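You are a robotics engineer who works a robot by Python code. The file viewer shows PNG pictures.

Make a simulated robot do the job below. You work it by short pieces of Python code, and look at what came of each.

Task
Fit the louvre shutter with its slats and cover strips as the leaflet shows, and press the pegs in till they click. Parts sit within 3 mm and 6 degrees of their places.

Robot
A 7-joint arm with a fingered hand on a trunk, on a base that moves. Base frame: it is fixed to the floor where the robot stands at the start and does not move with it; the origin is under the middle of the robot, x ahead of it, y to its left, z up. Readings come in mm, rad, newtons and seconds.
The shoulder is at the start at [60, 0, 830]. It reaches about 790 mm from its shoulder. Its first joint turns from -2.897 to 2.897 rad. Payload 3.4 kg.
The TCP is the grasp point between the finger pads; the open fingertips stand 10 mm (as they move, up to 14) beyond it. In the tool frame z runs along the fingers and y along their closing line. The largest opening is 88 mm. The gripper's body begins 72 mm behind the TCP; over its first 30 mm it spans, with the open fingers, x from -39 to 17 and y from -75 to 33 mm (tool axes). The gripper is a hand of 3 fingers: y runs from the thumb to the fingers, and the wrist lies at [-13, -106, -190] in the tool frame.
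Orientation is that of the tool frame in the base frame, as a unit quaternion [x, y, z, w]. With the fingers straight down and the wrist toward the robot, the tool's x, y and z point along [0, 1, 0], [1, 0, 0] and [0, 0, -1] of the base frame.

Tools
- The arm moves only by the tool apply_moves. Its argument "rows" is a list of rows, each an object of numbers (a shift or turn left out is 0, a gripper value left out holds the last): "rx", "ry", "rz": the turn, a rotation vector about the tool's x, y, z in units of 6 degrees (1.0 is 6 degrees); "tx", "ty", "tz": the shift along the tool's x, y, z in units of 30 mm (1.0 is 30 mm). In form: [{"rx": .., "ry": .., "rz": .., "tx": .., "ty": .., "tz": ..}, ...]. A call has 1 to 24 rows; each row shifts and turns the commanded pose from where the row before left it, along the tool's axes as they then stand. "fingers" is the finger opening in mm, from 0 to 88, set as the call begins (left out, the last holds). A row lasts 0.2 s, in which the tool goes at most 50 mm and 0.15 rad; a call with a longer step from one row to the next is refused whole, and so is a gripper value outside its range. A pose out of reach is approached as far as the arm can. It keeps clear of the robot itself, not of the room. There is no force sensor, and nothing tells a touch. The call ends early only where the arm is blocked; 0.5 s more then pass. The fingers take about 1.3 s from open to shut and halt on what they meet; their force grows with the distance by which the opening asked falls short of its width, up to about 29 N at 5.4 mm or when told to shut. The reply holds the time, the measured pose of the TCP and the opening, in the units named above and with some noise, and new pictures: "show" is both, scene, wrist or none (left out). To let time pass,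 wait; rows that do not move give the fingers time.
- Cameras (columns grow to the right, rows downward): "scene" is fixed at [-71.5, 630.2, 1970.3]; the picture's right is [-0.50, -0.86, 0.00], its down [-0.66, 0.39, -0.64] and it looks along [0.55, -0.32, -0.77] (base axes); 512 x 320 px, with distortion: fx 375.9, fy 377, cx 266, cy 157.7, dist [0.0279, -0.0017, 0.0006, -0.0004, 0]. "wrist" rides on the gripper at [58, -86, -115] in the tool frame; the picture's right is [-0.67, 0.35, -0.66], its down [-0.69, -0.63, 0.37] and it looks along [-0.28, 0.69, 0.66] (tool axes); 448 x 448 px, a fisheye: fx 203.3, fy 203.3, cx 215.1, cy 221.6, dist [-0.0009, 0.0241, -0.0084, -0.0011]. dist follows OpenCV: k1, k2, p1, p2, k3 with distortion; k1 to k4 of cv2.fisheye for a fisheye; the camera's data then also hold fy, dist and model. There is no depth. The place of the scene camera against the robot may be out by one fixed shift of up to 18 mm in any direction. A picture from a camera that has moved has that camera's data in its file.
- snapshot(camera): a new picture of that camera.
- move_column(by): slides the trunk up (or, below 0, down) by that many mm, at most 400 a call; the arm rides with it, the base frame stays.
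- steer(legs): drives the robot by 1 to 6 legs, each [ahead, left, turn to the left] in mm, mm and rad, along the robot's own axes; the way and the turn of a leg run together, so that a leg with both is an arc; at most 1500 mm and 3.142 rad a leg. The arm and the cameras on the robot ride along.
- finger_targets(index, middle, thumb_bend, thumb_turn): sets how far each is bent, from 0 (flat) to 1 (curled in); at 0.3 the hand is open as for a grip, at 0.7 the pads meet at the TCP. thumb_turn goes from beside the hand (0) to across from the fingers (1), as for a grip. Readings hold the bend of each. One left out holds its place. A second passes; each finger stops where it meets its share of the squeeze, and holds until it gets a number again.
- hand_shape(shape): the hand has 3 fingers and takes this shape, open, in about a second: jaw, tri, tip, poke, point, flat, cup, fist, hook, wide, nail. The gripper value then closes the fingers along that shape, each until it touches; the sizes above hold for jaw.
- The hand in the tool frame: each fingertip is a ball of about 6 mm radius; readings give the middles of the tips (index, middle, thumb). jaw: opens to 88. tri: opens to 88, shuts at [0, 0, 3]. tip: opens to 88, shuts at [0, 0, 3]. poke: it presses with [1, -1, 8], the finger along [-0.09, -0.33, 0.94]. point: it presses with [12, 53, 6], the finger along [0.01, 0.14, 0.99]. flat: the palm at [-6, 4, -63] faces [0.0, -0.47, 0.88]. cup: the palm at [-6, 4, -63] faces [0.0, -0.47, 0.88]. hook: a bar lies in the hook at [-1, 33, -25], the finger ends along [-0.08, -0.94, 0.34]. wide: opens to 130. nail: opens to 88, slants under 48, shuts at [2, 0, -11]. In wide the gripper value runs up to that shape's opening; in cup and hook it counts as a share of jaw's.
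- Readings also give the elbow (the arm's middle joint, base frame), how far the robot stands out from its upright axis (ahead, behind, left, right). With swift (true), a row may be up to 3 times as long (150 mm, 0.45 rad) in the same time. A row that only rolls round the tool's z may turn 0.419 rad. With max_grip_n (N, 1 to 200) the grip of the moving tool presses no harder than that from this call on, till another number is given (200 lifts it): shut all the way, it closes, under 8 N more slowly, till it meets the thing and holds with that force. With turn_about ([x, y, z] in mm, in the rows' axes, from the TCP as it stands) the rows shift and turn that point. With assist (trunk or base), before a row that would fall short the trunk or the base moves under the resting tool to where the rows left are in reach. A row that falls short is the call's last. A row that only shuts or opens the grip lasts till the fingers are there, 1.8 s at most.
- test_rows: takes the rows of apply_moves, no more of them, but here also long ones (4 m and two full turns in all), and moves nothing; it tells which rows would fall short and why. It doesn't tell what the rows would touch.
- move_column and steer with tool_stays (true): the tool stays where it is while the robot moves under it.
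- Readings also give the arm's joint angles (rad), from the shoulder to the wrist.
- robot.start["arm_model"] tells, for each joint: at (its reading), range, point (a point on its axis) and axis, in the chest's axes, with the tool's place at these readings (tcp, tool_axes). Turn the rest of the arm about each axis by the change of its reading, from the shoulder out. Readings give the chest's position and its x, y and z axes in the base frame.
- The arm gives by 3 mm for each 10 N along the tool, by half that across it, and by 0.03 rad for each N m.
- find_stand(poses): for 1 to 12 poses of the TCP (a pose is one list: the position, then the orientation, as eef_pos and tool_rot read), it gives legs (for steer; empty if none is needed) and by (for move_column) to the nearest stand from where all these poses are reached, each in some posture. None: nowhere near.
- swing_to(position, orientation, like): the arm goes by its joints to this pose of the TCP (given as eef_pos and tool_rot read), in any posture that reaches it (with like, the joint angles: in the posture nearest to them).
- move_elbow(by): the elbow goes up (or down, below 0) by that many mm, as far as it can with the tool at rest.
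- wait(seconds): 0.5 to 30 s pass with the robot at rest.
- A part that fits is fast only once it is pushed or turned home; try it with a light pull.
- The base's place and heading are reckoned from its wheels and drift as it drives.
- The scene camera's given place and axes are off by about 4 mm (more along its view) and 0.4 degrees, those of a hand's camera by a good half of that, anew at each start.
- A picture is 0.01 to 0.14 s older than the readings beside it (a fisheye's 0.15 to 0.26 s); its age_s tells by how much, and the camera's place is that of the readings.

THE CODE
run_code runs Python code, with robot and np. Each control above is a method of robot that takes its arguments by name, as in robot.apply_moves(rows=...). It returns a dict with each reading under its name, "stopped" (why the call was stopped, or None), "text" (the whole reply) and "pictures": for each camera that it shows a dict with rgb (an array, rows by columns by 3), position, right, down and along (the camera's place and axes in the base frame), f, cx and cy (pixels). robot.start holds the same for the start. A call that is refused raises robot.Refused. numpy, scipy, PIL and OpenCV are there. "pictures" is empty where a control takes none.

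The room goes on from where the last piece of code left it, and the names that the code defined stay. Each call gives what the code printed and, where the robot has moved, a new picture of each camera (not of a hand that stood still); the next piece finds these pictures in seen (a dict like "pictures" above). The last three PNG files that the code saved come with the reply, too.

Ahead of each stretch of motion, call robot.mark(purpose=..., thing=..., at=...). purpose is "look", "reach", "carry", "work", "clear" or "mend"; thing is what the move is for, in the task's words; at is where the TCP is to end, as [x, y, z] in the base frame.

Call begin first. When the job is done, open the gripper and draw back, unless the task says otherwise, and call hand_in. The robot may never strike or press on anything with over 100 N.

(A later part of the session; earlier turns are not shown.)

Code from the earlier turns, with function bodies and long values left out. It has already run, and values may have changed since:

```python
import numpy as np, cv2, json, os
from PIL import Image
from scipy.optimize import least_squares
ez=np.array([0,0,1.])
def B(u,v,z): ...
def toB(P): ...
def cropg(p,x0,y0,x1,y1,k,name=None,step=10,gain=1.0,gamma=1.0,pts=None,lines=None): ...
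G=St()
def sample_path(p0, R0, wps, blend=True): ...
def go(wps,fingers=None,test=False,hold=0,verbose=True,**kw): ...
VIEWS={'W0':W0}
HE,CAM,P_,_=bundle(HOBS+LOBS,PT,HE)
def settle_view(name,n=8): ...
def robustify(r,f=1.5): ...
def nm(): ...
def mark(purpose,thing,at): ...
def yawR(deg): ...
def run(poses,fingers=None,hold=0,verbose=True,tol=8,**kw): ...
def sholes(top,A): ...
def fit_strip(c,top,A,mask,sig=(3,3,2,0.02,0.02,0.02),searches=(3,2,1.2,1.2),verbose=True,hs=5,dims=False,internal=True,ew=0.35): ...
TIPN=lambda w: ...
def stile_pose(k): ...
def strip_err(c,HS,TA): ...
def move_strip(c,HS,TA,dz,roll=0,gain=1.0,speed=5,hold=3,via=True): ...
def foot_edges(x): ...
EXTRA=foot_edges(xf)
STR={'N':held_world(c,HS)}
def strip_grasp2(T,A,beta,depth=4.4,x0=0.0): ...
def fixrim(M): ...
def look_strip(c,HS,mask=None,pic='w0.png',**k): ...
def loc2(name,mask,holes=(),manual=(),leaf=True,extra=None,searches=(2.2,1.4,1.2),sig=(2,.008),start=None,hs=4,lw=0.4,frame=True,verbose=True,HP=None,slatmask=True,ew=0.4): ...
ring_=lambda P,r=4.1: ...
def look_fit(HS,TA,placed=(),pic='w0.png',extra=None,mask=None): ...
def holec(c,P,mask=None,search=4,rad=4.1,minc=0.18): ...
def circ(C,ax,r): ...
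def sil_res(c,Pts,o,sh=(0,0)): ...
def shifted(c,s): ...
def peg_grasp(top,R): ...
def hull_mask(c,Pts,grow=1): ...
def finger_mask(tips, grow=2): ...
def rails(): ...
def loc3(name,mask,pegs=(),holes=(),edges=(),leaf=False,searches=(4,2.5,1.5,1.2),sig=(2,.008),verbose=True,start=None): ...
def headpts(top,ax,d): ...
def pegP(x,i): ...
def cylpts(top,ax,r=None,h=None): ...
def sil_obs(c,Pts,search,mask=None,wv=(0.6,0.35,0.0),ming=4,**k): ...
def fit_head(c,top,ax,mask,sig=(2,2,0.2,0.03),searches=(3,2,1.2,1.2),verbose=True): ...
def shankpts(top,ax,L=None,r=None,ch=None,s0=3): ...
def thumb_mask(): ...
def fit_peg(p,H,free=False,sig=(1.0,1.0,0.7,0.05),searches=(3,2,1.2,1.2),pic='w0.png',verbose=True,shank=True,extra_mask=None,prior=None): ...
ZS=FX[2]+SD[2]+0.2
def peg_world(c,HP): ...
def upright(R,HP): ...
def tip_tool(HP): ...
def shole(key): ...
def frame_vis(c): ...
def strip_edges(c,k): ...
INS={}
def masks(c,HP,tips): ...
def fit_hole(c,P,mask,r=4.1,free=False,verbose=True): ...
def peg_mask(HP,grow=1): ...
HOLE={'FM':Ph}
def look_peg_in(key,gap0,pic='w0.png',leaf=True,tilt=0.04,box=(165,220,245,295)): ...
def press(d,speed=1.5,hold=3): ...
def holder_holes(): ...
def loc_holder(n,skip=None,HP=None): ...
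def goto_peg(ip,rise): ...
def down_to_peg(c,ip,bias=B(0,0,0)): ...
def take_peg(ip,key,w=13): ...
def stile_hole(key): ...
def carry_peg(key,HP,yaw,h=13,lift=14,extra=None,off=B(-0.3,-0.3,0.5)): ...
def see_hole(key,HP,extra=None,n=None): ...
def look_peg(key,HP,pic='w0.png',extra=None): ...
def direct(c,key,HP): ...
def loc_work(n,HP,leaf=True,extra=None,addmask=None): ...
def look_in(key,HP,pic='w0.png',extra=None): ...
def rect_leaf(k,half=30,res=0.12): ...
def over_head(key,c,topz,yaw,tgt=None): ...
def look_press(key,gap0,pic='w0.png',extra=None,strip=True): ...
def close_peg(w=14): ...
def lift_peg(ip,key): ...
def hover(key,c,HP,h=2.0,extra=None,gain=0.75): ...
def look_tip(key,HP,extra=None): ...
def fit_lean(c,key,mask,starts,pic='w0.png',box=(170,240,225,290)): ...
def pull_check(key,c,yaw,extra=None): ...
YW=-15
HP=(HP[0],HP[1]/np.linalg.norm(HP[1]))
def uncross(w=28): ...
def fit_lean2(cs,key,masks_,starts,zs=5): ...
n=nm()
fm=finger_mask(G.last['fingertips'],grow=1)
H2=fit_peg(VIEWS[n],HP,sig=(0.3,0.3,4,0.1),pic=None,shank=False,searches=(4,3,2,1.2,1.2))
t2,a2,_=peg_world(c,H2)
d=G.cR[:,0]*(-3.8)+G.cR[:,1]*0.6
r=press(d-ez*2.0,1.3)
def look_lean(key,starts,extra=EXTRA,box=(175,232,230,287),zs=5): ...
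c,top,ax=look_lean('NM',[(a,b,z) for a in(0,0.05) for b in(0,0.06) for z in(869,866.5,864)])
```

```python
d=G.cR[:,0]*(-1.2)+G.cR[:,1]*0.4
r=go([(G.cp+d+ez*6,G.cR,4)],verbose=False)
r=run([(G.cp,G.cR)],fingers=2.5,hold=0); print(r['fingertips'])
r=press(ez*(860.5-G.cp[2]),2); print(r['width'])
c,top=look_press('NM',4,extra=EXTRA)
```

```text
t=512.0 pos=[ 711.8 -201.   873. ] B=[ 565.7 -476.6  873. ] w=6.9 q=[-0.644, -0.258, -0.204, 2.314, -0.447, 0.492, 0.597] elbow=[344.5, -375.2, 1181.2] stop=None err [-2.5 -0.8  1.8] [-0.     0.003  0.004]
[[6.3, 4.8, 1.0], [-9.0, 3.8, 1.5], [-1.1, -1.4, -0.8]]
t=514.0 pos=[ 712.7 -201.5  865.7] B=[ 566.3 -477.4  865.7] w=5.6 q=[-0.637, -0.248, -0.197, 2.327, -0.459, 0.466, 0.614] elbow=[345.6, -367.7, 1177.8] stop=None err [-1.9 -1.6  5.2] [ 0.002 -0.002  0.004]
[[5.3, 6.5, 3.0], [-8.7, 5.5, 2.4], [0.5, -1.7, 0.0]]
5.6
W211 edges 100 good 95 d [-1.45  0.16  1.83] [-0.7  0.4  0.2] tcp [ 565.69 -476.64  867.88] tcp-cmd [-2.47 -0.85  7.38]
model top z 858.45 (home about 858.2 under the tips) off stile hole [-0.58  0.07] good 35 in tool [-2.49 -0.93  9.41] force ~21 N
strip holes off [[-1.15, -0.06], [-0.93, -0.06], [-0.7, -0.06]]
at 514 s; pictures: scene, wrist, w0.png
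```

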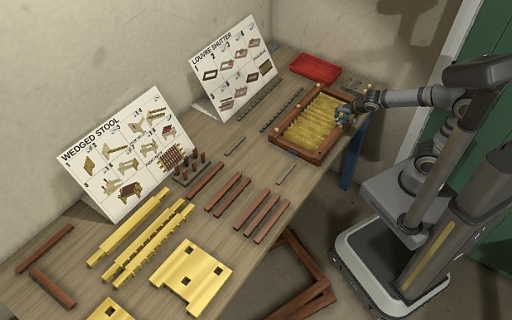

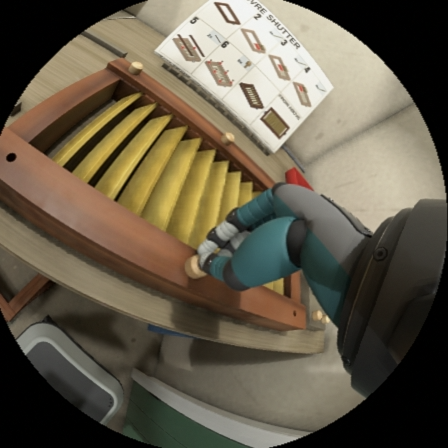

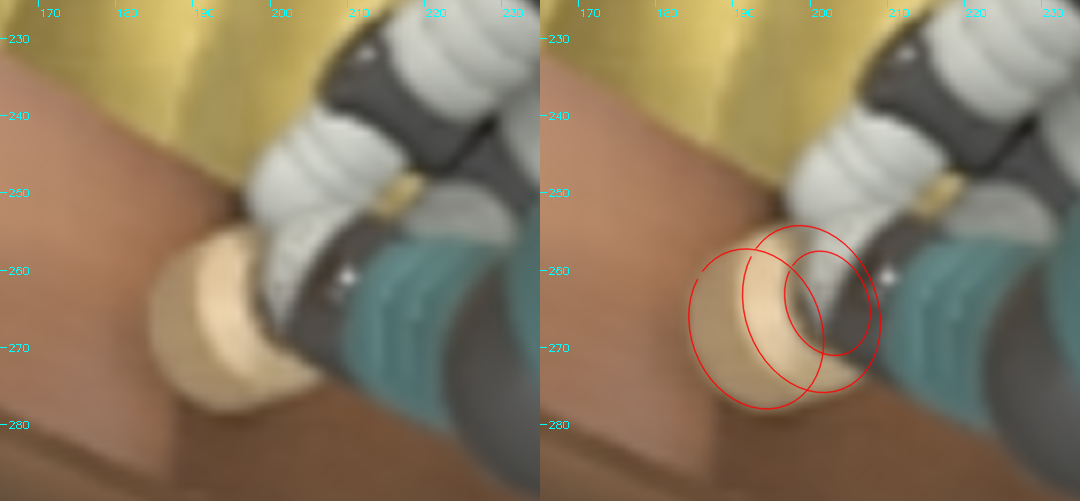

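```python
r=press(-ez*5,2); print(r['width'])
c,top=look_press('NM',1.5,extra=EXTRA)
```

```text
t=515.3 pos=[ 713.9 -201.3  865.7] B=[ 567.5 -477.7  865.7] w=5.7 q=[-0.632, -0.244, -0.195, 2.33, -0.463, 0.454, 0.618] elbow=[349.8, -366.5, 1179.5] stop=None err [-0.7 -1.9 10.2] [ 0.001 -0.005  0.003]
[[5.3, 6.5, 3.0], [-10.3, 6.4, 1.6], [-0.2, -1.2, -0.2]]
5.7
W212 edges 103 good 97 d [-1.61  0.38  0.5 ] [ 0.1 -0.7  0.8] tcp [ 565.61 -476.89  865.94] tcp-cmd [-2.56 -1.11 10.44]
model top z 857.40 (home about 858.2 under the tips) off stile hole [-0.56 -0.02] good 34 in tool [-2.31 -0.92  8.52] force ~31 N
strip holes off [[-1.18, -0.01], [-0.91, -0.01], [-0.64, -0.01]]
at 515 s; pictures: scene, wrist, w0.png
```

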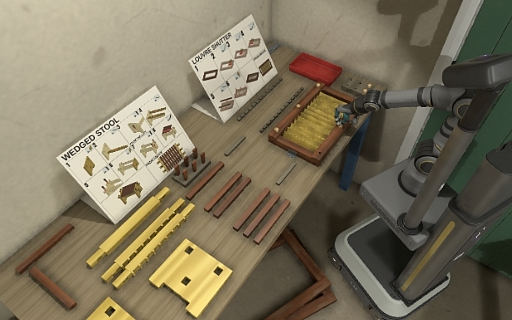

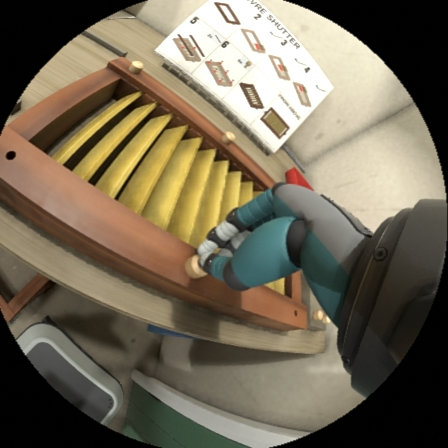

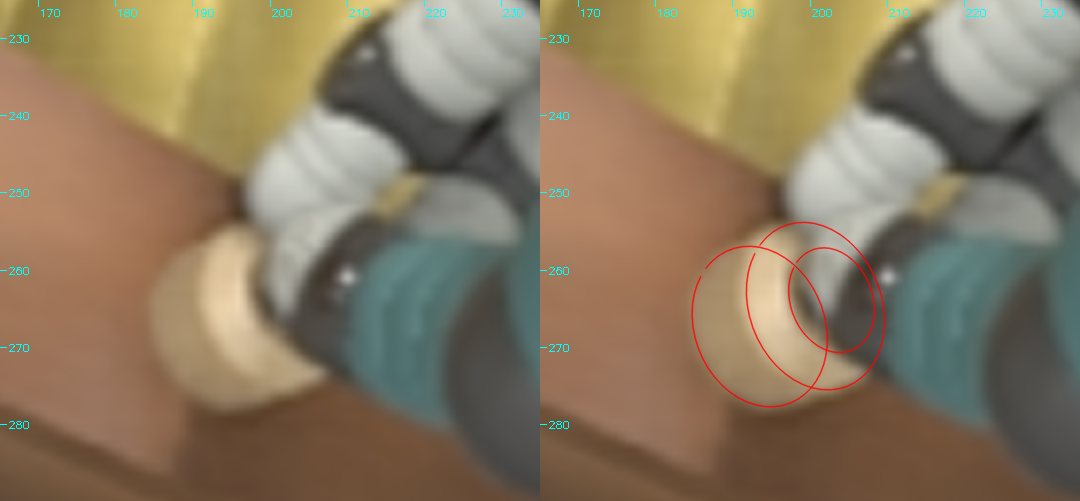

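```python
def pull_check(key,c,yaw,extra=None,zoff=2.0,Pk=None):
    off=c['tp2']-G.cp; off=B(*(toB(off)[:2]),zoff)
    t0=(0.5*(HOLE[key]+stile_hole(key)) if Pk is None else Pk)*[1,1,0]+ez*858.8
    Pq=t0-yawR(yaw)@np.array([-1.4,0.6,-3.6])-off
    print('Pq',toB(Pq).round(2),'from',toB(G.cp).round(2))
    run(sample_path(G.cp,G.cR,[(G.cp*[1,1,0]+ez*864.5,G.cR,6),(Pq*[1,1,0]+ez*868,G.cR,6)]),tol=25,verbose=False)
    r=uncross(25); t=np.array(r['fingertips'])
    if t[2,1]>-15 or min(t[0,1],t[1,1])<15: print('NOT OPEN'); return c
    go([(Pq,G.cR,5)],hold=1)
    r=run([(G.cp,G.cR)],fingers=12.5,hold=0); print(r['fingertips'])
    r=run(sample_path(G.cp,G.cR,[(G.cp+ez*6,G.cR,2.5),(G.cp+ez*20,G.cR,7)]),hold=3)
    n=nm(); settle_view(n,12); INS[key]=t0
    c,m=loc_work(n,None,extra=extra)
    t_,a_=fit_head(c,t0,ez,finger_mask(r['fingertips'],grow=1),sig=(0.4,0.4,3,0.005)); print('top',toB(t_).round(2)); INS[key]=t_
    T,A=fit_strip(c,*STR[key[0]],m,sig=(1,1,0.05,0.002,0.0003,0.01),verbose=False); print('strip holes off',toB(sholes(T,A)-sholes(*stile_pose(key[0])))[:,:2].round(2).tolist()); STR[key[0]]=(T,A)
    box=(160,230,230,295); k=540/70; a=cropg(c,*box,k,None,step=10,gamma=0.75); b=cropg(c,*box,k,None,step=10,gamma=0.75,lines=[cylpts(t_,ez)[a_:a_+48] for a_ in(0,48)]+[(circ(t_*[1,1,0]+ez*ZS,ez,8.9),(255,0,0))])
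    Image.fromarray(np.hstack([a,b])).save('w0.png')
    return c
c=pull_check('NM',c,YW,extra=EXTRA,Pk=0.5*(top+stile_hole('NM')))
```

```text
Pq [ 566.81 -476.22  853.2 ] from [ 568.17 -475.78  855.5 ]
23.6 [[4.8, 18.6, 4.1], [-8.9, 17.8, 3.0], [-0.1, -19.2, 2.7]]
t=518.7 pos=[ 711.2 -202.2  855.6] B=[ 564.6 -477.4  855.6] w=23.6 q=[-0.62, -0.232, -0.187, 2.353, -0.476, 0.429, 0.634] elbow=[354.0, -366.0, 1179.3] stop=None err [-2.2 -1.2  2.4] [-0.     0.003  0.003]
t=519.9 pos=[ 711.  -201.9  855.6] B=[ 564.6 -477.1  855.6] w=12.5 q=[-0.618, -0.232, -0.187, 2.354, -0.476, 0.429, 0.635] elbow=[354.0, -366.0, 1179.3] stop=None err [-2.2 -0.8  2.4] [0.001 0.001 0.003]
[[3.4, 10.7, 3.3], [-9.8, 11.7, 2.5], [-0.2, -10.7, 2.0]]
t=521.6 pos=[ 711.1 -202.   875.4] B=[ 564.6 -477.2  875.4] w=12.0 q=[-0.635, -0.267, -0.195, 2.314, -0.438, 0.501, 0.588] elbow=[343.6, -372.6, 1179.8] stop=None err [-2.2 -1.   2.2] [-0.     0.003  0.004]
W213 edges 105 good 96 d [-1.66  0.21 -0.07] [-0.1  0.6 -0.6] tcp [ 563.7  -476.85  875.14] tcp-cmd [-3.11 -0.63  1.94]
head moved [-0.754 -0.134  0.755  0.001  0.001] n 40 med 0.2
top [ 563.72 -478.97  859.55]
strip holes off [[-1.18, -0.01], [-0.95, -0.01], [-0.71, -0.01]]
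at 522 s; pictures: scene, wrist, w0.png
```

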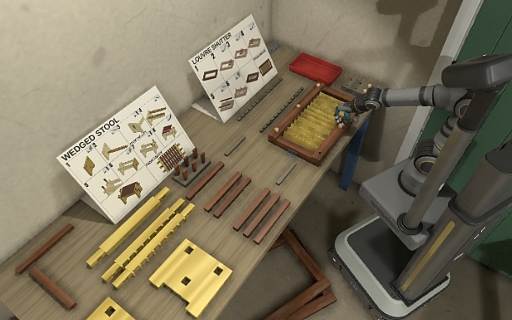

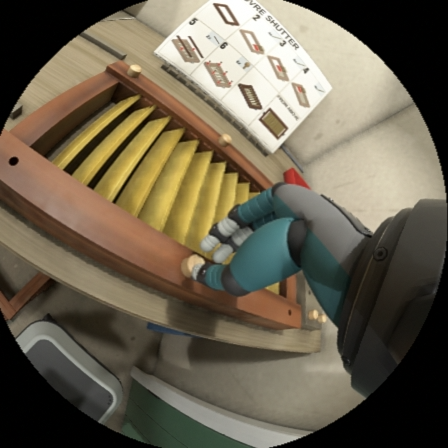

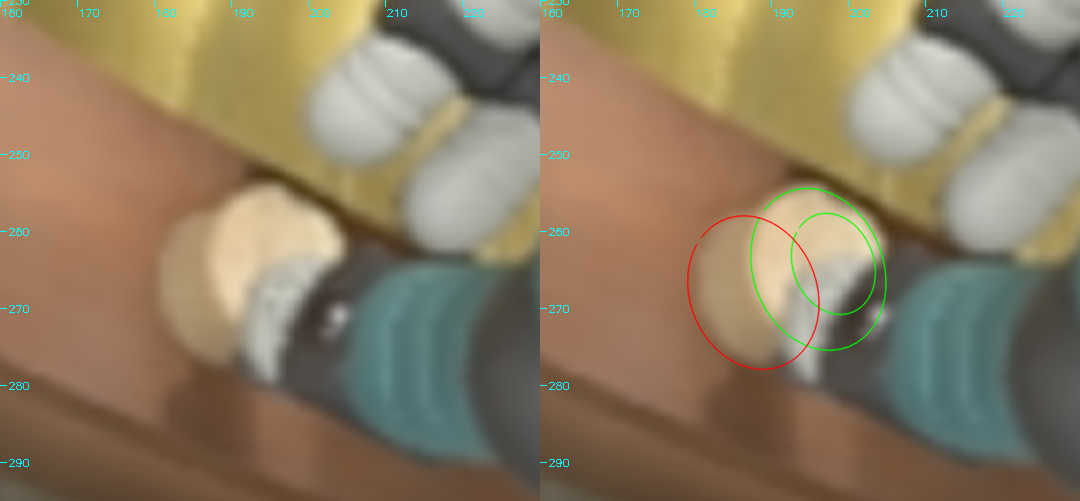

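```python
c=goto_peg(0,0)
```

```text
t=524.4 pos=[ 839.5 -449.9  854.5] B=[ 579.3 -756.   854.5] w=25.7 q=[-0.304, 0.232, -0.599, 1.883, 0.15, 0.428, 0.0] elbow=[459.2, -339.2, 1166.2] stop=None err [-2.5 -1.6 -1.1] [0.002 0.    0.004]
loc W214 edges 48 0.20 sil 27 0.11 pts 3 0.17 d [-0.03  0.61  0.69] [  0.4 -11.2  -1.5] sd [0.12 0.15 0.22]
head moved [ 0.128 -0.143 -0.002 -0.001 -0.001] n 46 med 0.11
peg top in tool [ 0.88  1.9  15.31]
at 524 s; pictures: scene, wrist, w0.png
```

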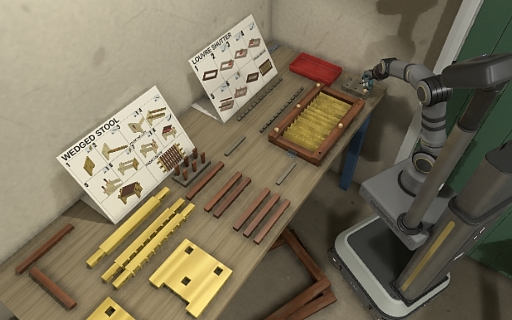

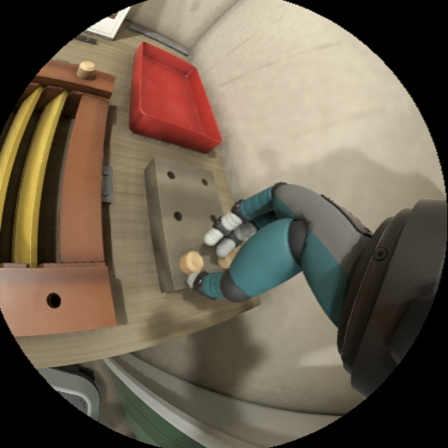

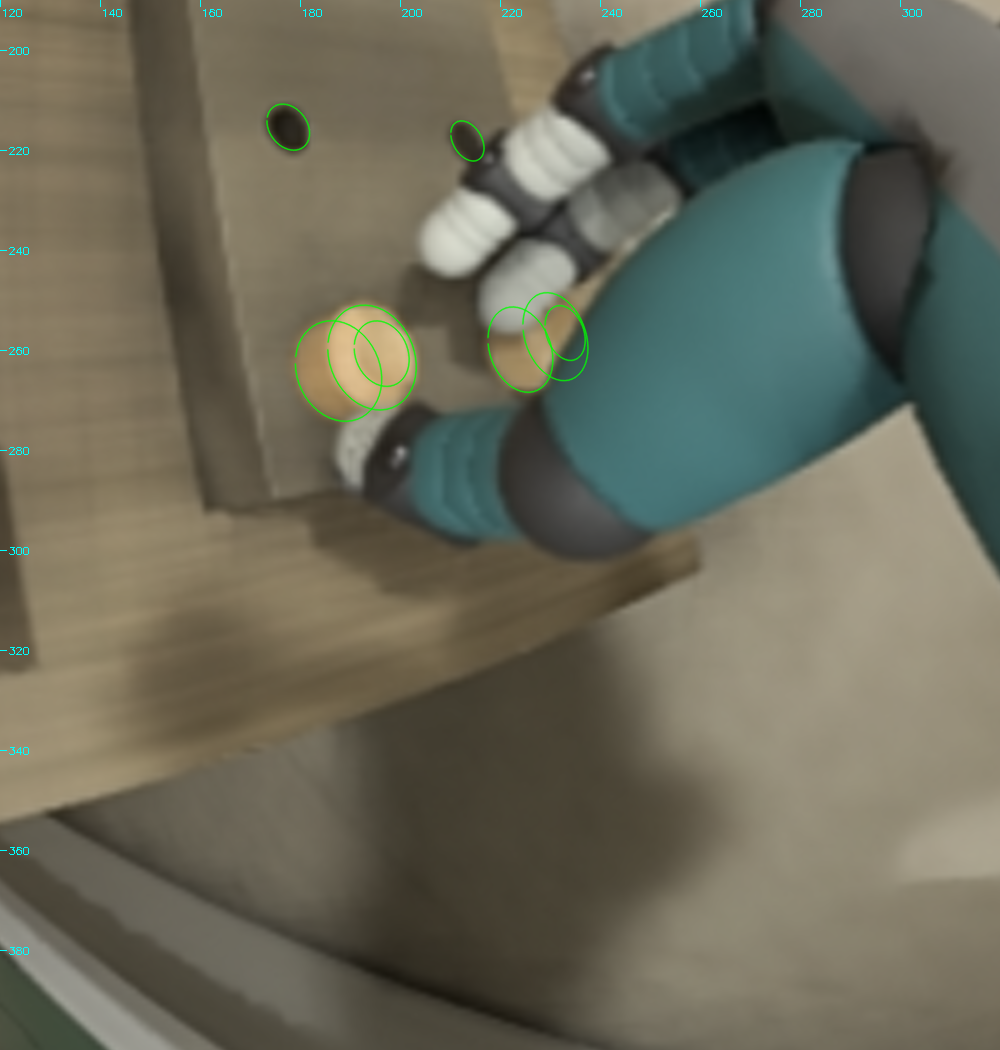

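```python
c,t=down_to_peg(c,0,bias=-0.6*G.cR[:,0])
```

```text
move [  1.35  -0.22 -18.59]
t=525.9 pos=[ 842.7 -448.1  838.7] B=[ 583.  -755.7  838.7] w=25.7 q=[-0.276, 0.264, -0.571, 1.901, 0.188, 0.38, -0.03] elbow=[466.0, -334.3, 1160.8] stop=None err [-0.2 -1.1  1.7] [0.002 0.    0.004]
loc W215 edges 48 0.20 sil 28 0.21 pts 3 0.13 d [-1.65 -0.06  1.55] [-0.9 -7.9 -0.7] sd [0.11 0.12 0.21]
head moved [ 0.157 -0.142  0.001 -0.001  0.   ] n 46 med 0.2
peg top in tool [ 0.33  0.84 -0.98] [[4.6, 19.0, 3.0], [-8.8, 19.6, 3.8], [0.7, -19.8, 2.5]]
at 526 s; pictures: scene, wrist, w0.png
```

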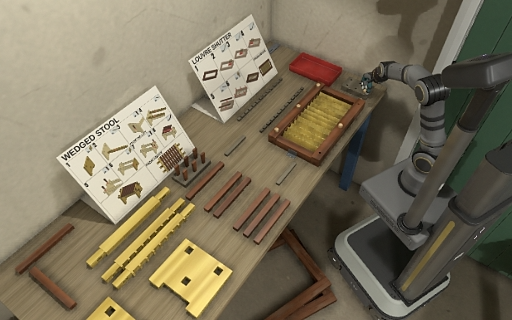

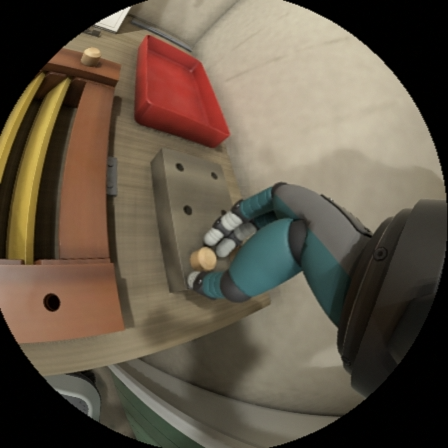

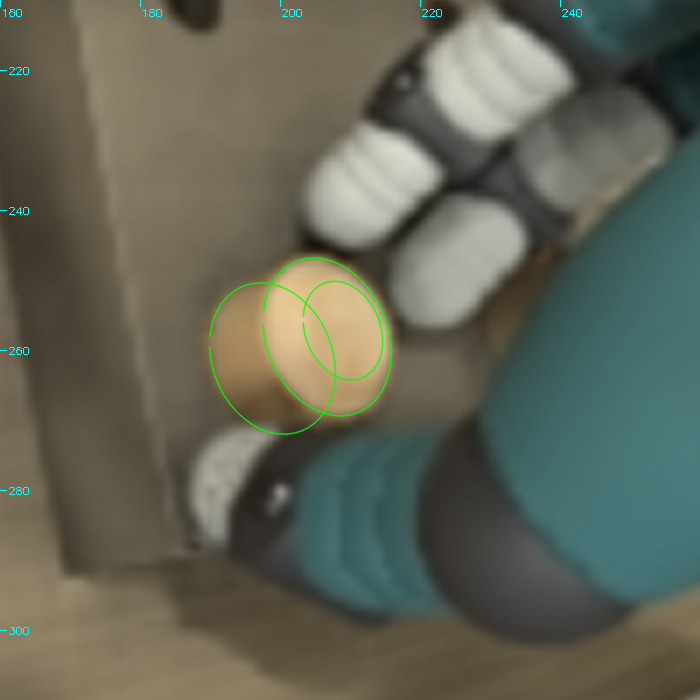

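```python
r=go([(G.cp-ez*2.4+G.cR[:,0]*0.4,G.cR,2.5)],hold=1)
if close_peg(14): c,HP=lift_peg(0,'NL')
```

```text
t=526.5 pos=[ 840.9 -448.5  835.9] B=[ 581.2 -755.3  835.9] w=25.7 q=[-0.274, 0.267, -0.569, 1.904, 0.192, 0.374, -0.031] elbow=[466.0, -334.3, 1160.8] stop=None err [-2.3 -1.   1.3] [0.002 0.    0.004]
t=527.9 pos=[ 840.9 -448.5  835.9] B=[ 581.2 -755.3  835.9] w=13.5 q=[-0.274, 0.267, -0.569, 1.904, 0.192, 0.374, -0.031] elbow=[466.0, -334.3, 1160.8] stop=None err [-2.3 -1.   1.3] [0.002 0.    0.004]
[[4.7, 11.8, 3.2], [-9.2, 11.9, 2.7], [-0.6, -12.3, 1.9]]
grip ok True
t=530.7 pos=[ 840.5 -439.6  888.7] B=[ 584.5 -747.   888.7] w=11.5 q=[-0.358, 0.176, -0.627, 1.834, 0.056, 0.524, 0.089] elbow=[444.6, -340.7, 1170.8] stop=None err [-1.  -0.7  2.1] [0.002 0.    0.004]
[[4.9, 13.1, 3.1], [-8.8, 12.1, 4.2], [-0.2, -13.8, 2.9]]
W216
peg top [-2.19 -0.41 -2.72] ax [-0.061 -0.059 -0.996] tip [-0.15  1.59 30.86] L,r 21.2 3.7 n 36 26 med 0.11 0.19
at 531 s; pictures: scene, wrist, w0.png
```

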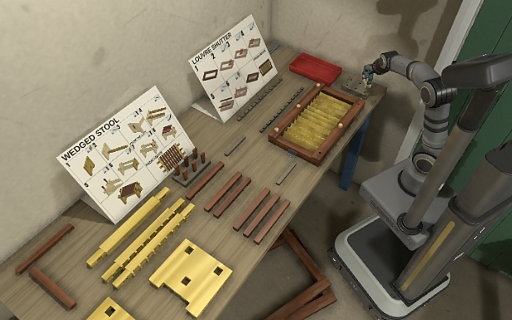

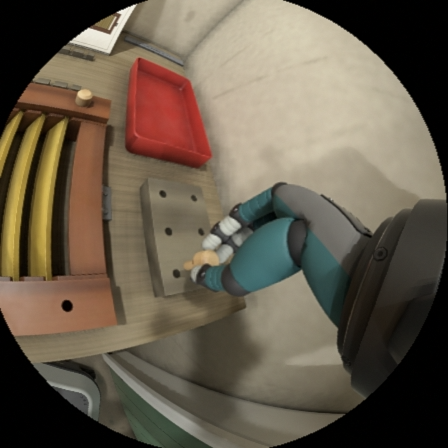

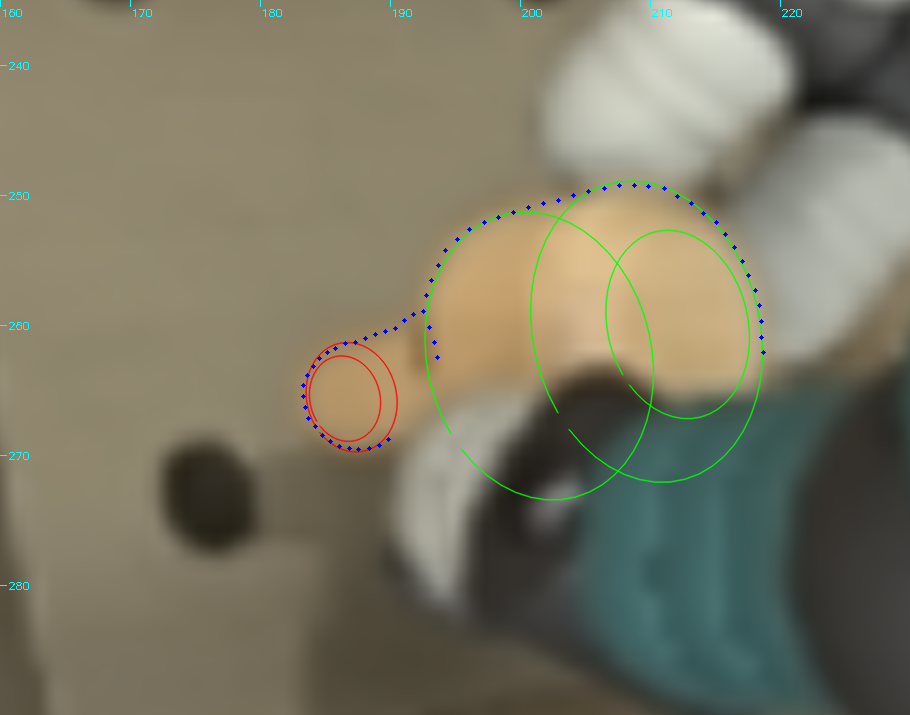

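```python
YW=-5
c,HP=carry_peg('NL',HP,YW,h=12,lift=20,extra=EXTRA,off=B(-2.2,-1.3,1.5))
```

```text
15 every row is in reach
fingertips at the last pose, as now bent (base frame): [[645.0, -47.0, 883.0], [649.0, -61.0, 883.0], [621.0, -61.0, 885.0]]
t=534.4 pos=[641.3 -46.9 886.2] B=[ 565.  -307.1  886.2] w=14.4 q=[-0.915, -0.075, 0.052, 2.068, -0.553, 0.763, 0.941] elbow=[378.1, -332.8, 1179.8] stop=None err [-1.4 -1.6  0.4] [-0.003 -0.001 -0.002]
W217 edges 87 good 81 d [-1.71  0.87  0.88] [-1.6 -0.3 -0.7] tcp [ 563.18 -305.8   887.4 ] tcp-cmd [-3.24 -0.25  1.61]
peg top [-1.61  0.29 -2.76] ax [-0.027  0.015 -1.   ] tip [-0.71 -0.21 30.92] L,r 21.2 3.7 n 23 25 med 0.5 0.11
strip holes off [[-0.78, 0.78, 0.91], [-1.17, 0.78, 0.6], [-1.56, 0.78, 0.29]]
hole [ 564.21 -308.14  844.45] r 4.10 n 27 sd [0.1 0.1]
strip hole - stile hole [-0.76  0.69  0.  ]
tip-hole [-1.44  0.22 12.12] ax [-0.001  0.004  1.   ]
at 534 s; pictures: scene, wrist, w1.png, w0.png
```

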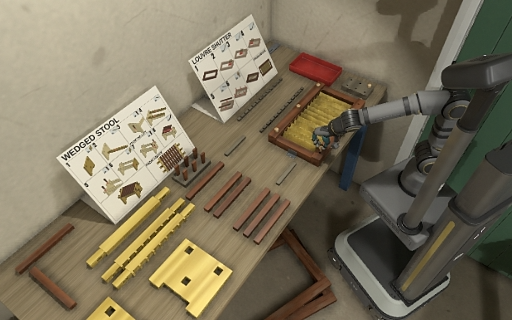

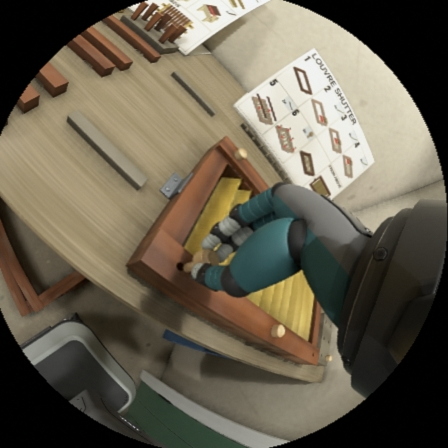

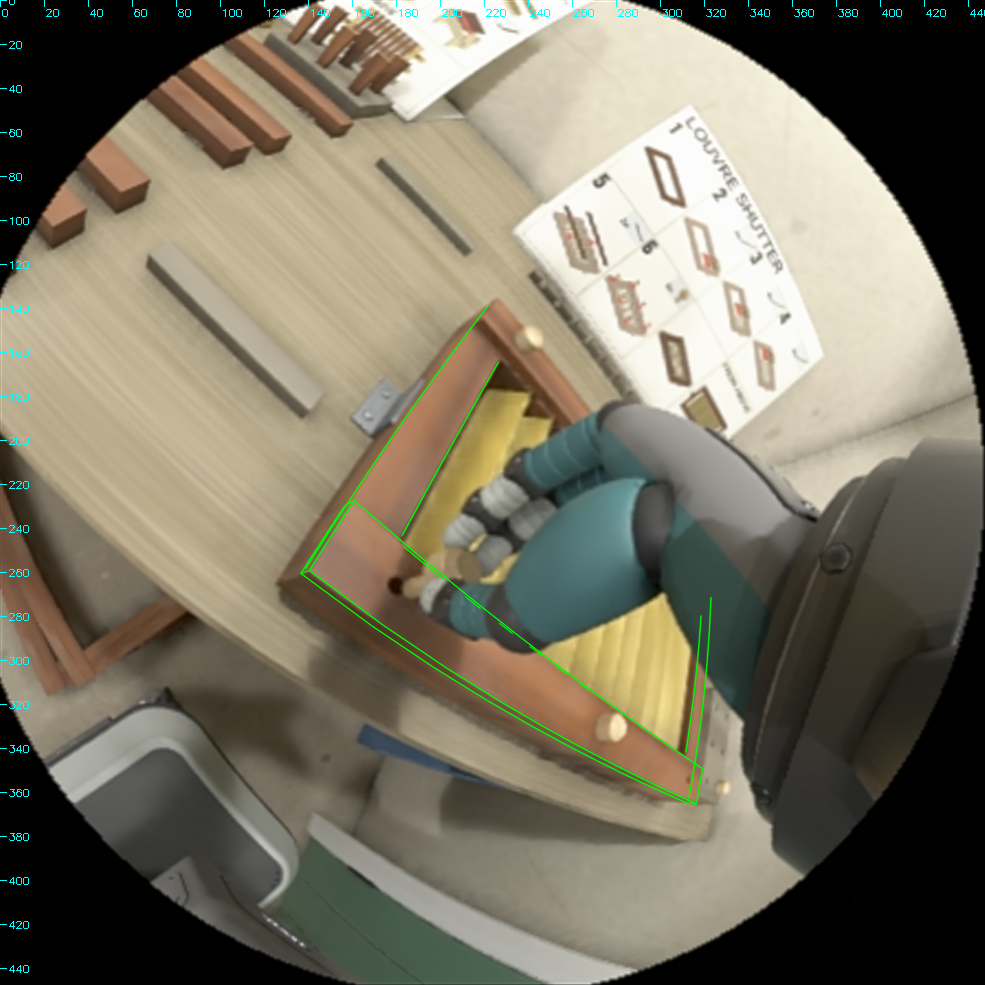

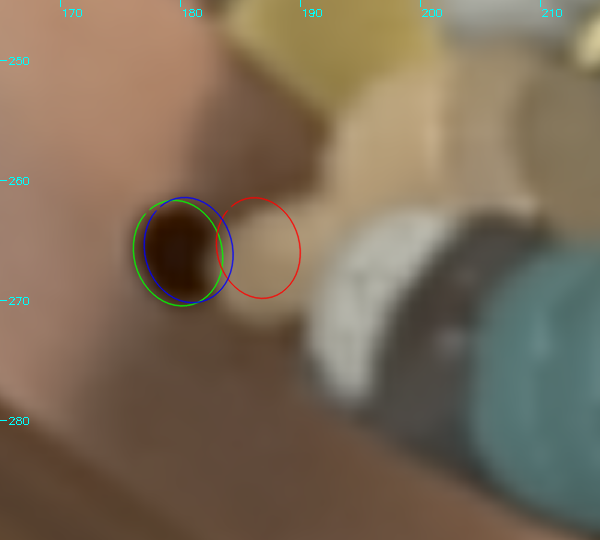

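```python
print(G.last['fingertips'])
H3=fit_peg(VIEWS['W217'],(np.array([-2.0,-0.2,-2.8]),np.array([-0.04,0.0,-1.])/np.linalg.norm([-0.04,0,1.])),sig=(.35,.35,.3,.05),pic='w0.png')
top,ax,tip=peg_world(c,H3); print(toB(tip-HOLE['NL']).round(2),toB(ax).round(3))
```

```text
[[4.7, 11.4, 2.8], [-8.4, 12.3, 2.5], [1.0, -12.4, 2.0]]
peg top [-1.5   0.22 -3.12] ax [-0.028  0.022 -0.999] tip [-0.56 -0.54 30.55] L,r 21.2 3.7 n 23 26 med 0.42 0.1
[-3.57  0.02 12.58] [0.083 0.029 0.996]
at 534 s; pictures: w0.png
```

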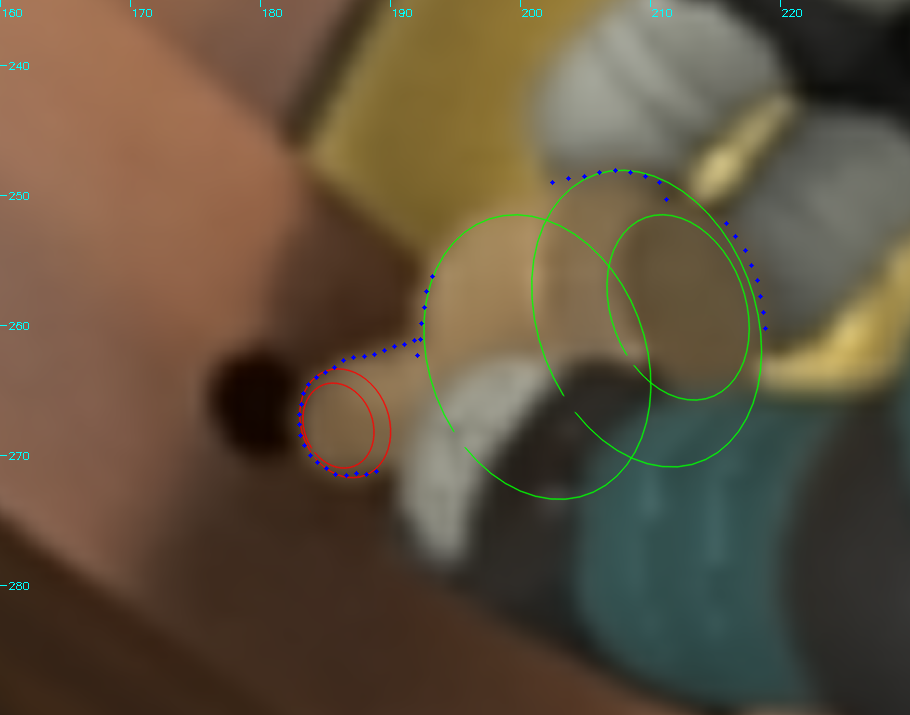

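```python
a_=np.array([-1.8,0,-3.0])-np.array([-0.56,-0.54,30.6]); HP=(np.array([-1.8,0,-3.0]),a_/np.linalg.norm(a_))
c,e=hover('NL',c,HP,h=2.8,extra=EXTRA,gain=0.85)
```

```text
move [ 0.94 -0.59 -9.52] [ 0.021 -0.076  0.   ]
t=536.3 pos=[640.5 -47.2 877.7] B=[ 564.1 -307.1  877.7] w=13.4 q=[-0.904, -0.103, 0.07, 2.152, -0.656, 0.667, 1.065] elbow=[368.0, -336.1, 1179.8] stop=None err [-3.2 -0.9  1.4] [ 0.001 -0.002  0.   ]
W218 edges 102 good 95 d [-1.58  0.18  0.25] [-1.5 -0.3 -1.8] tcp [ 564.07 -306.82  878.22] tcp-cmd [-3.28 -0.68  1.95]
peg top [-1.37  0.12 -3.54] ax [-0.041  0.002 -0.999] tip [ 0.    0.05 30.13] L,r 21.2 3.7 n 25 26 med 0.3 0.18
tip-hole [-0.56 -0.32  3.13] refit [0.08 0.2  3.66] ax [ 0.007 -0.001  1.   ]
hole [ 564.29 -308.23  844.45] r 4.10 n 22 sd [0.09 0.1 ]
direct tip-hole [-0.63 -0.23  3.13]
at 536 s; pictures: scene, wrist, w0.png, w1.png
```

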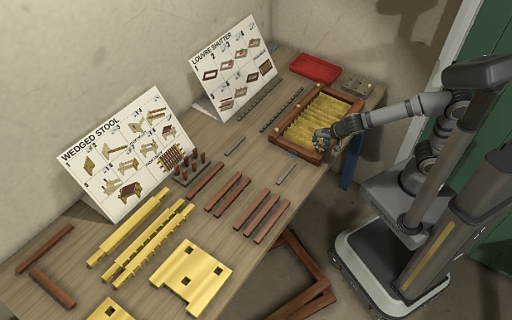

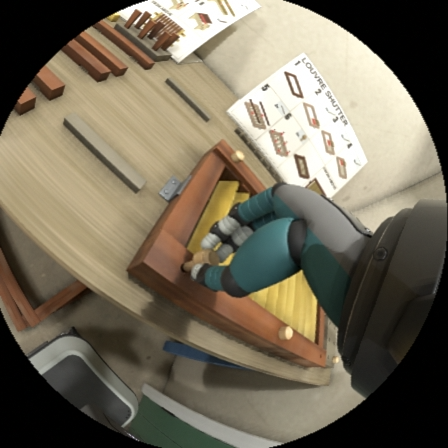

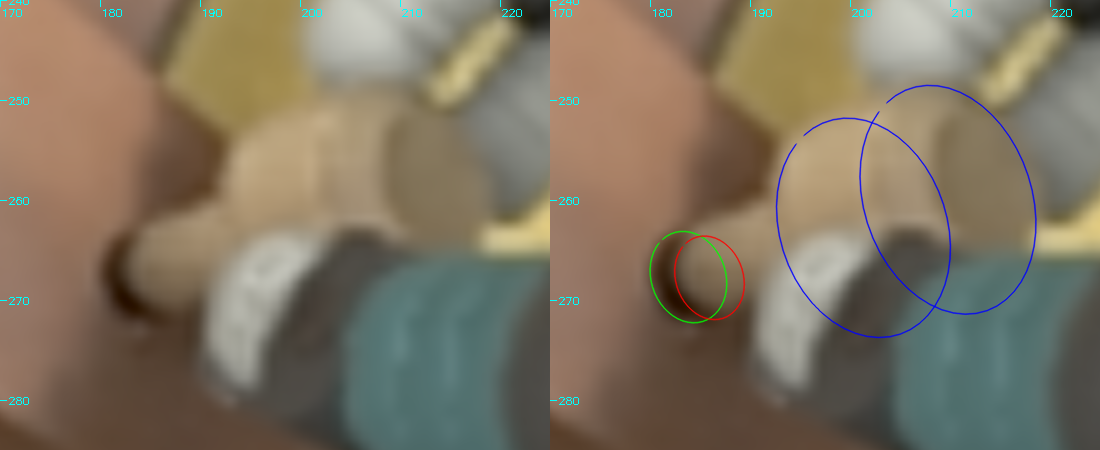

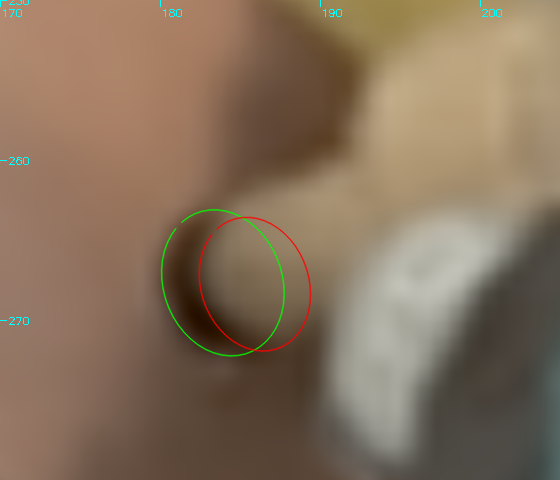

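```python
a_=np.array([-1.7,0,-3.1])-np.array([-0.2,0.2,30.5]); HP=(np.array([-1.7,0,-3.1]),a_/np.linalg.norm(a_))
mark('work','peg',stile_hole('NL')*[1,1,0]+ez*866)
r=go([(G.cp+B(-0.05,0,-4.5),G.cR,1.5),(G.cp+B(0,0,-8.6),G.cR,1.5)],hold=3); print(r['fingertips'])
c,H2=look_in('NL',HP,extra=EXTRA)
```

```text
t=538.2 pos=[643.2 -46.4 869. ] B=[ 566.9 -307.4  869. ] w=12.0 q=[-0.901, -0.087, 0.073, 2.166, -0.682, 0.642, 1.094] elbow=[374.9, -332.8, 1179.5] stop=None err [-0.4 -1.3  1.3] [ 0.001 -0.002  0.   ]
[[4.9, 12.3, 3.2], [-9.1, 10.5, 2.3], [-0.2, -13.7, 2.8]]
W219 edges 97 good 90 d [-2.58  0.49  0.24] [-1.6  0.3 -2.7] tcp [ 564.87 -306.51  869.48] tcp-cmd [-2.48 -0.36  1.81]
if unslipped: tip-hole [ 1.01  0.28 -5.5 ] tip-stile hole [ 0.25  0.97 -5.5 ]
peg top [-1.66 -0.21 -3.79] ax [-0.025 -0.014 -1.   ] tip [-0.83  0.26 29.89] L,r 21.2 3.7 n 30 0 med 0.25 
slip -0.69 head top z 873.33
strip holes off [[-1.35, 0.81], [-1.2, 0.81], [-1.06, 0.81]]
at 538 s; pictures: scene, wrist, w0.png
```

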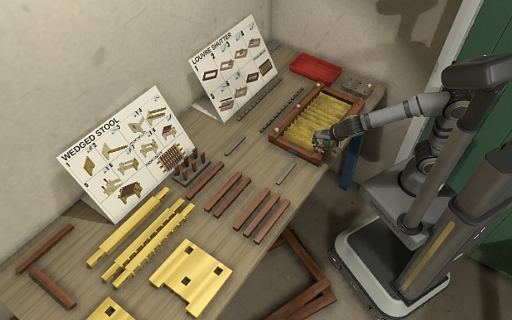

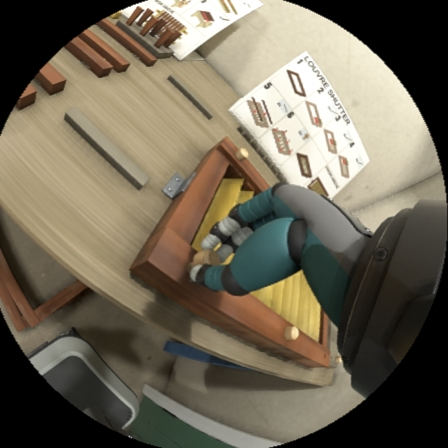

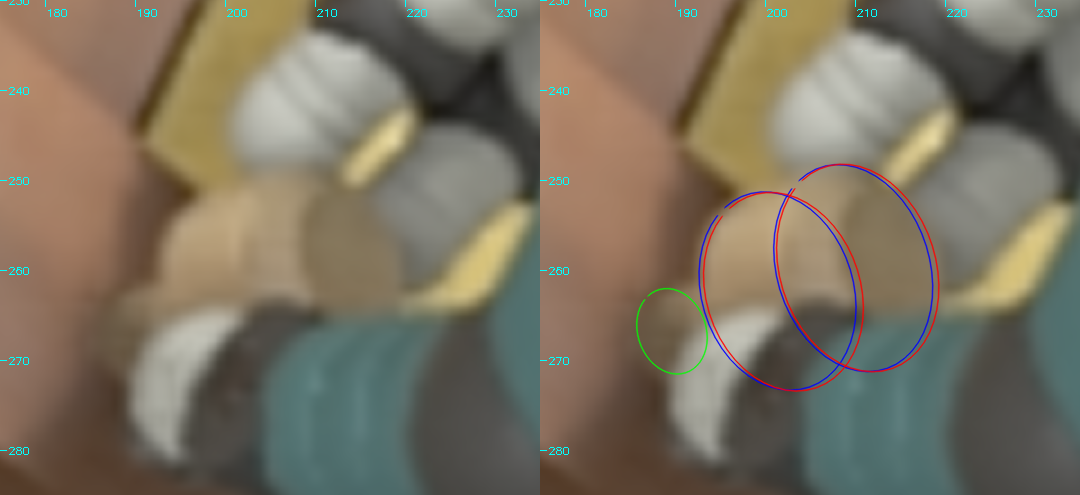

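```python
def over_head2(key,c,topz,yaw,tgt,w=4):
    R=yawR(yaw); P=tgt.copy(); P[2]=topz
    Pp=P-R@np.array([-1.6,0.4,10.5]); off=c['tp2']-G.cp; Rc=(R@c['tR2'].T)@G.cR
    run([(G.cp,G.cR)],fingers=23,hold=0,verbose=False)
    Q=Pp-off
    go([(G.cp+ez*8+(Q-G.cp)*[0.4,0.4,0],G.cR,5),(Q,Rc,6)],verbose=False)
    r=run([(G.cp,G.cR)],fingers=w,hold=1); print(r['fingertips'])
top,ax,tip=peg_world(c,H2); print(toB(top-HOLE['NL']).round(2),toB(top-stile_hole('NL')).round(2))
over_head2('NL',c,873.6,YW,0.5*(top+HOLE['NL']))
c,top,ax=look_lean('NL',[(a,b,873.6) for a in(-0.05,0.05) for b in(-0.05,0.05)],box=(170,235,225,290))
```

```text
[ 0.27  0.15 28.88] [-0.49  0.83 28.88]
t=542.1 pos=[640.8 -47.5 884.4] B=[ 564.3 -307.5  884.4] w=5.1 q=[-0.899, -0.117, 0.052, 2.145, -0.59, 0.658, 1.005] elbow=[368.9, -340.3, 1180.9] stop=None err [-2.3 -1.4  2.1] [-0.001  0.003 -0.003]
[[4.4, 3.9, 1.7], [-9.0, 3.5, 0.5], [0.8, 0.3, -1.4]]
W220 edges 91 good 83 d [-1.22  0.86 -0.28] [-1.8  0.8 -2.1] tcp [ 563.99 -306.49  883.8 ] tcp-cmd [-2.58 -0.41  1.51]
[(np.int64(38), [0.05, -0.04, 871.22, 0.05, -0.02]), (np.int64(37), [0.05, -0.04, 871.22, 0.12, 0.06]), (np.int64(36), [0.05, -0.04, 871.2, 0.14, 0.08])]
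top in tool [-2.67  2.12 12.64] top-hole [ 1.57 -1.23 26.71]
force ~-2 N hole in tool [-1.49  0.6  39.35]
at 542 s; pictures: scene, wrist, w0.png
```

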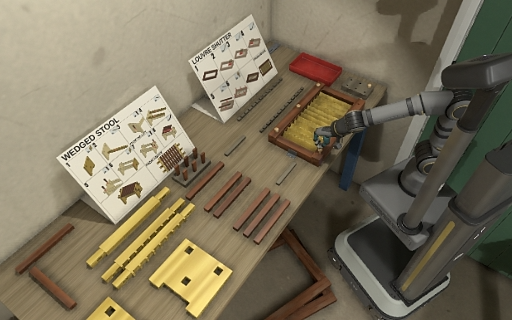

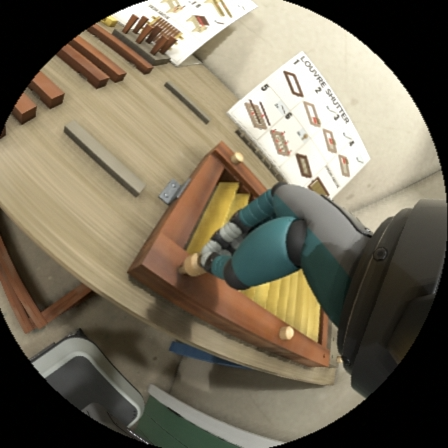

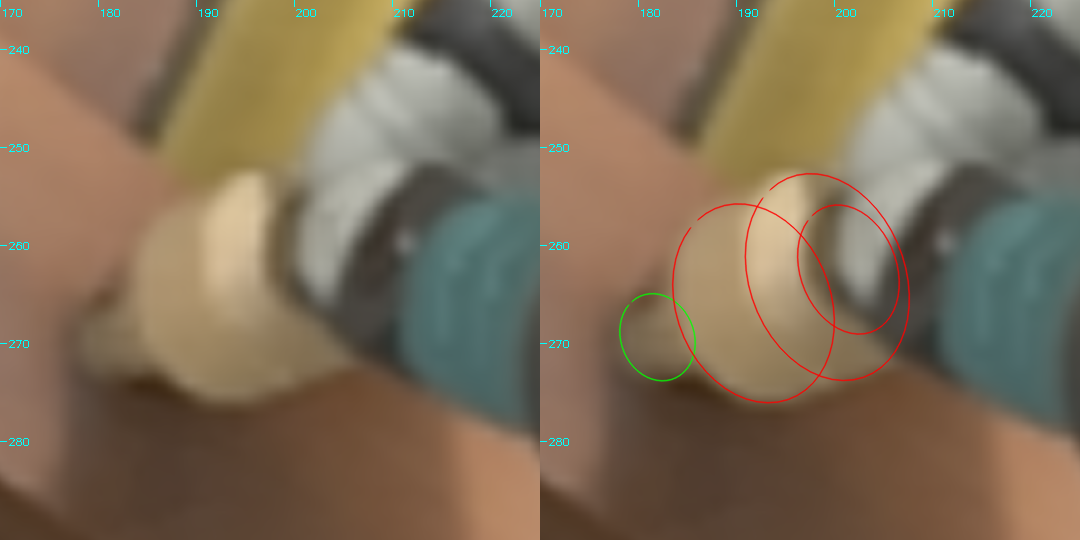

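```python
r=press(B(0,0,-10)+G.cR[:,0]*0.3,2); print(r['width'])
c,top,ax=look_lean('NL',[(a,b,z) for a in(-0.08,0.05) for b in(-0.06,0.06) for z in(872,868)],box=(170,235,225,290))
```

```text
t=544.2 pos=[640.6 -47.9 873.4] B=[ 563.9 -307.7  873.4] w=4.5 q=[-0.895, -0.106, 0.058, 2.162, -0.611, 0.634, 1.031] elbow=[369.8, -340.2, 1178.7] stop=None err [-2.7 -2.   1.1] [-0.002  0.005 -0.003]
[[3.9, 7.6, 3.2], [-8.7, 7.9, 2.9], [0.7, -9.4, 2.7]]
4.5
W221 edges 96 good 88 d [-0.96  0.28  0.16] [-1.6 -1.3 -2.2] tcp [ 563.65 -306.68  874.65] tcp-cmd [-2.95 -0.91  2.36]
[(np.int64(30), [-0.09, 0.08, 869.64, 0.03, 0.06]), (np.int64(30), [-0.09, 0.09, 869.92, 0.0, 0.01]), (np.int64(28), [-0.07, 0.07, 868.65, 0.03, 0.06])]
top in tool [ 0.83 -2.12  5.23] top-hole [-2.63  2.45 24.98]
force ~1 N hole in tool [-1.29  0.84 30.2 ]
at 544 s; pictures: scene, wrist, w0.png
```

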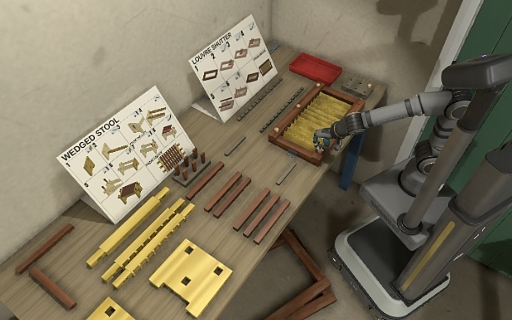

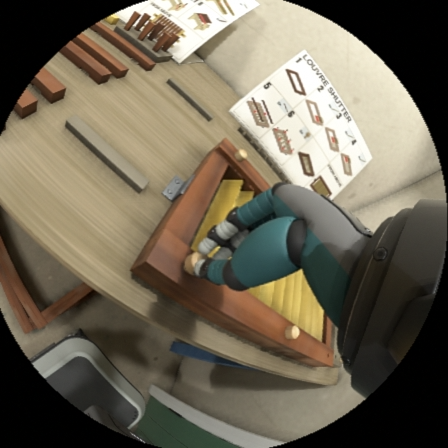

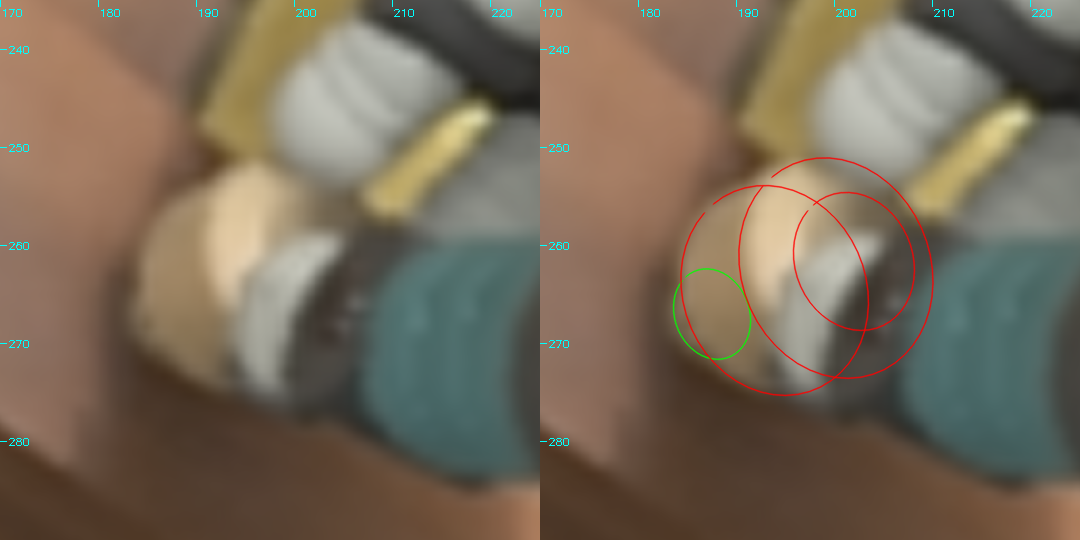

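```python
r=press(B(0,0,-8),2); print(r['width'])
c,top,ax=look_lean('NL',[(a,b,z) for a in(-0.06,0.0) for b in(0,0.06) for z in(866,863,860)],box=(170,235,225,290))
```

```text
t=546.2 pos=[640.7 -47.9 869.8] B=[ 564.  -307.8  869.8] w=4.6 q=[-0.89, -0.099, 0.063, 2.178, -0.639, 0.613, 1.061] elbow=[370.1, -338.8, 1181.3] stop=None err [-2.6 -2.   5.5] [-0.004 -0.001 -0.003]
[[6.6, 8.2, 3.6], [-8.8, 8.6, 3.8], [-0.2, -9.6, 1.3]]
4.6
W222 edges 94 good 86 d [-1.48  0.58 -0.87] [-0.9 -1.1 -1.1] tcp [ 563.72 -306.92  868.91] tcp-cmd [-2.88 -1.14  4.62]
[(np.int64(30), [-0.14, 0.12, 867.81, -0.07, -0.07]), (np.int64(30), [-0.12, 0.11, 866.89, -0.08, -0.09]), (np.int64(30), [-0.1, 0.07, 865.59, 0.06, 0.11])]
top in tool [ 1.77 -3.65  1.57] top-hole [-3.97  3.31 22.88]
force ~9 N hole in tool [-1.09  0.57 24.46]
at 546 s; pictures: scene, wrist, w0.png
```

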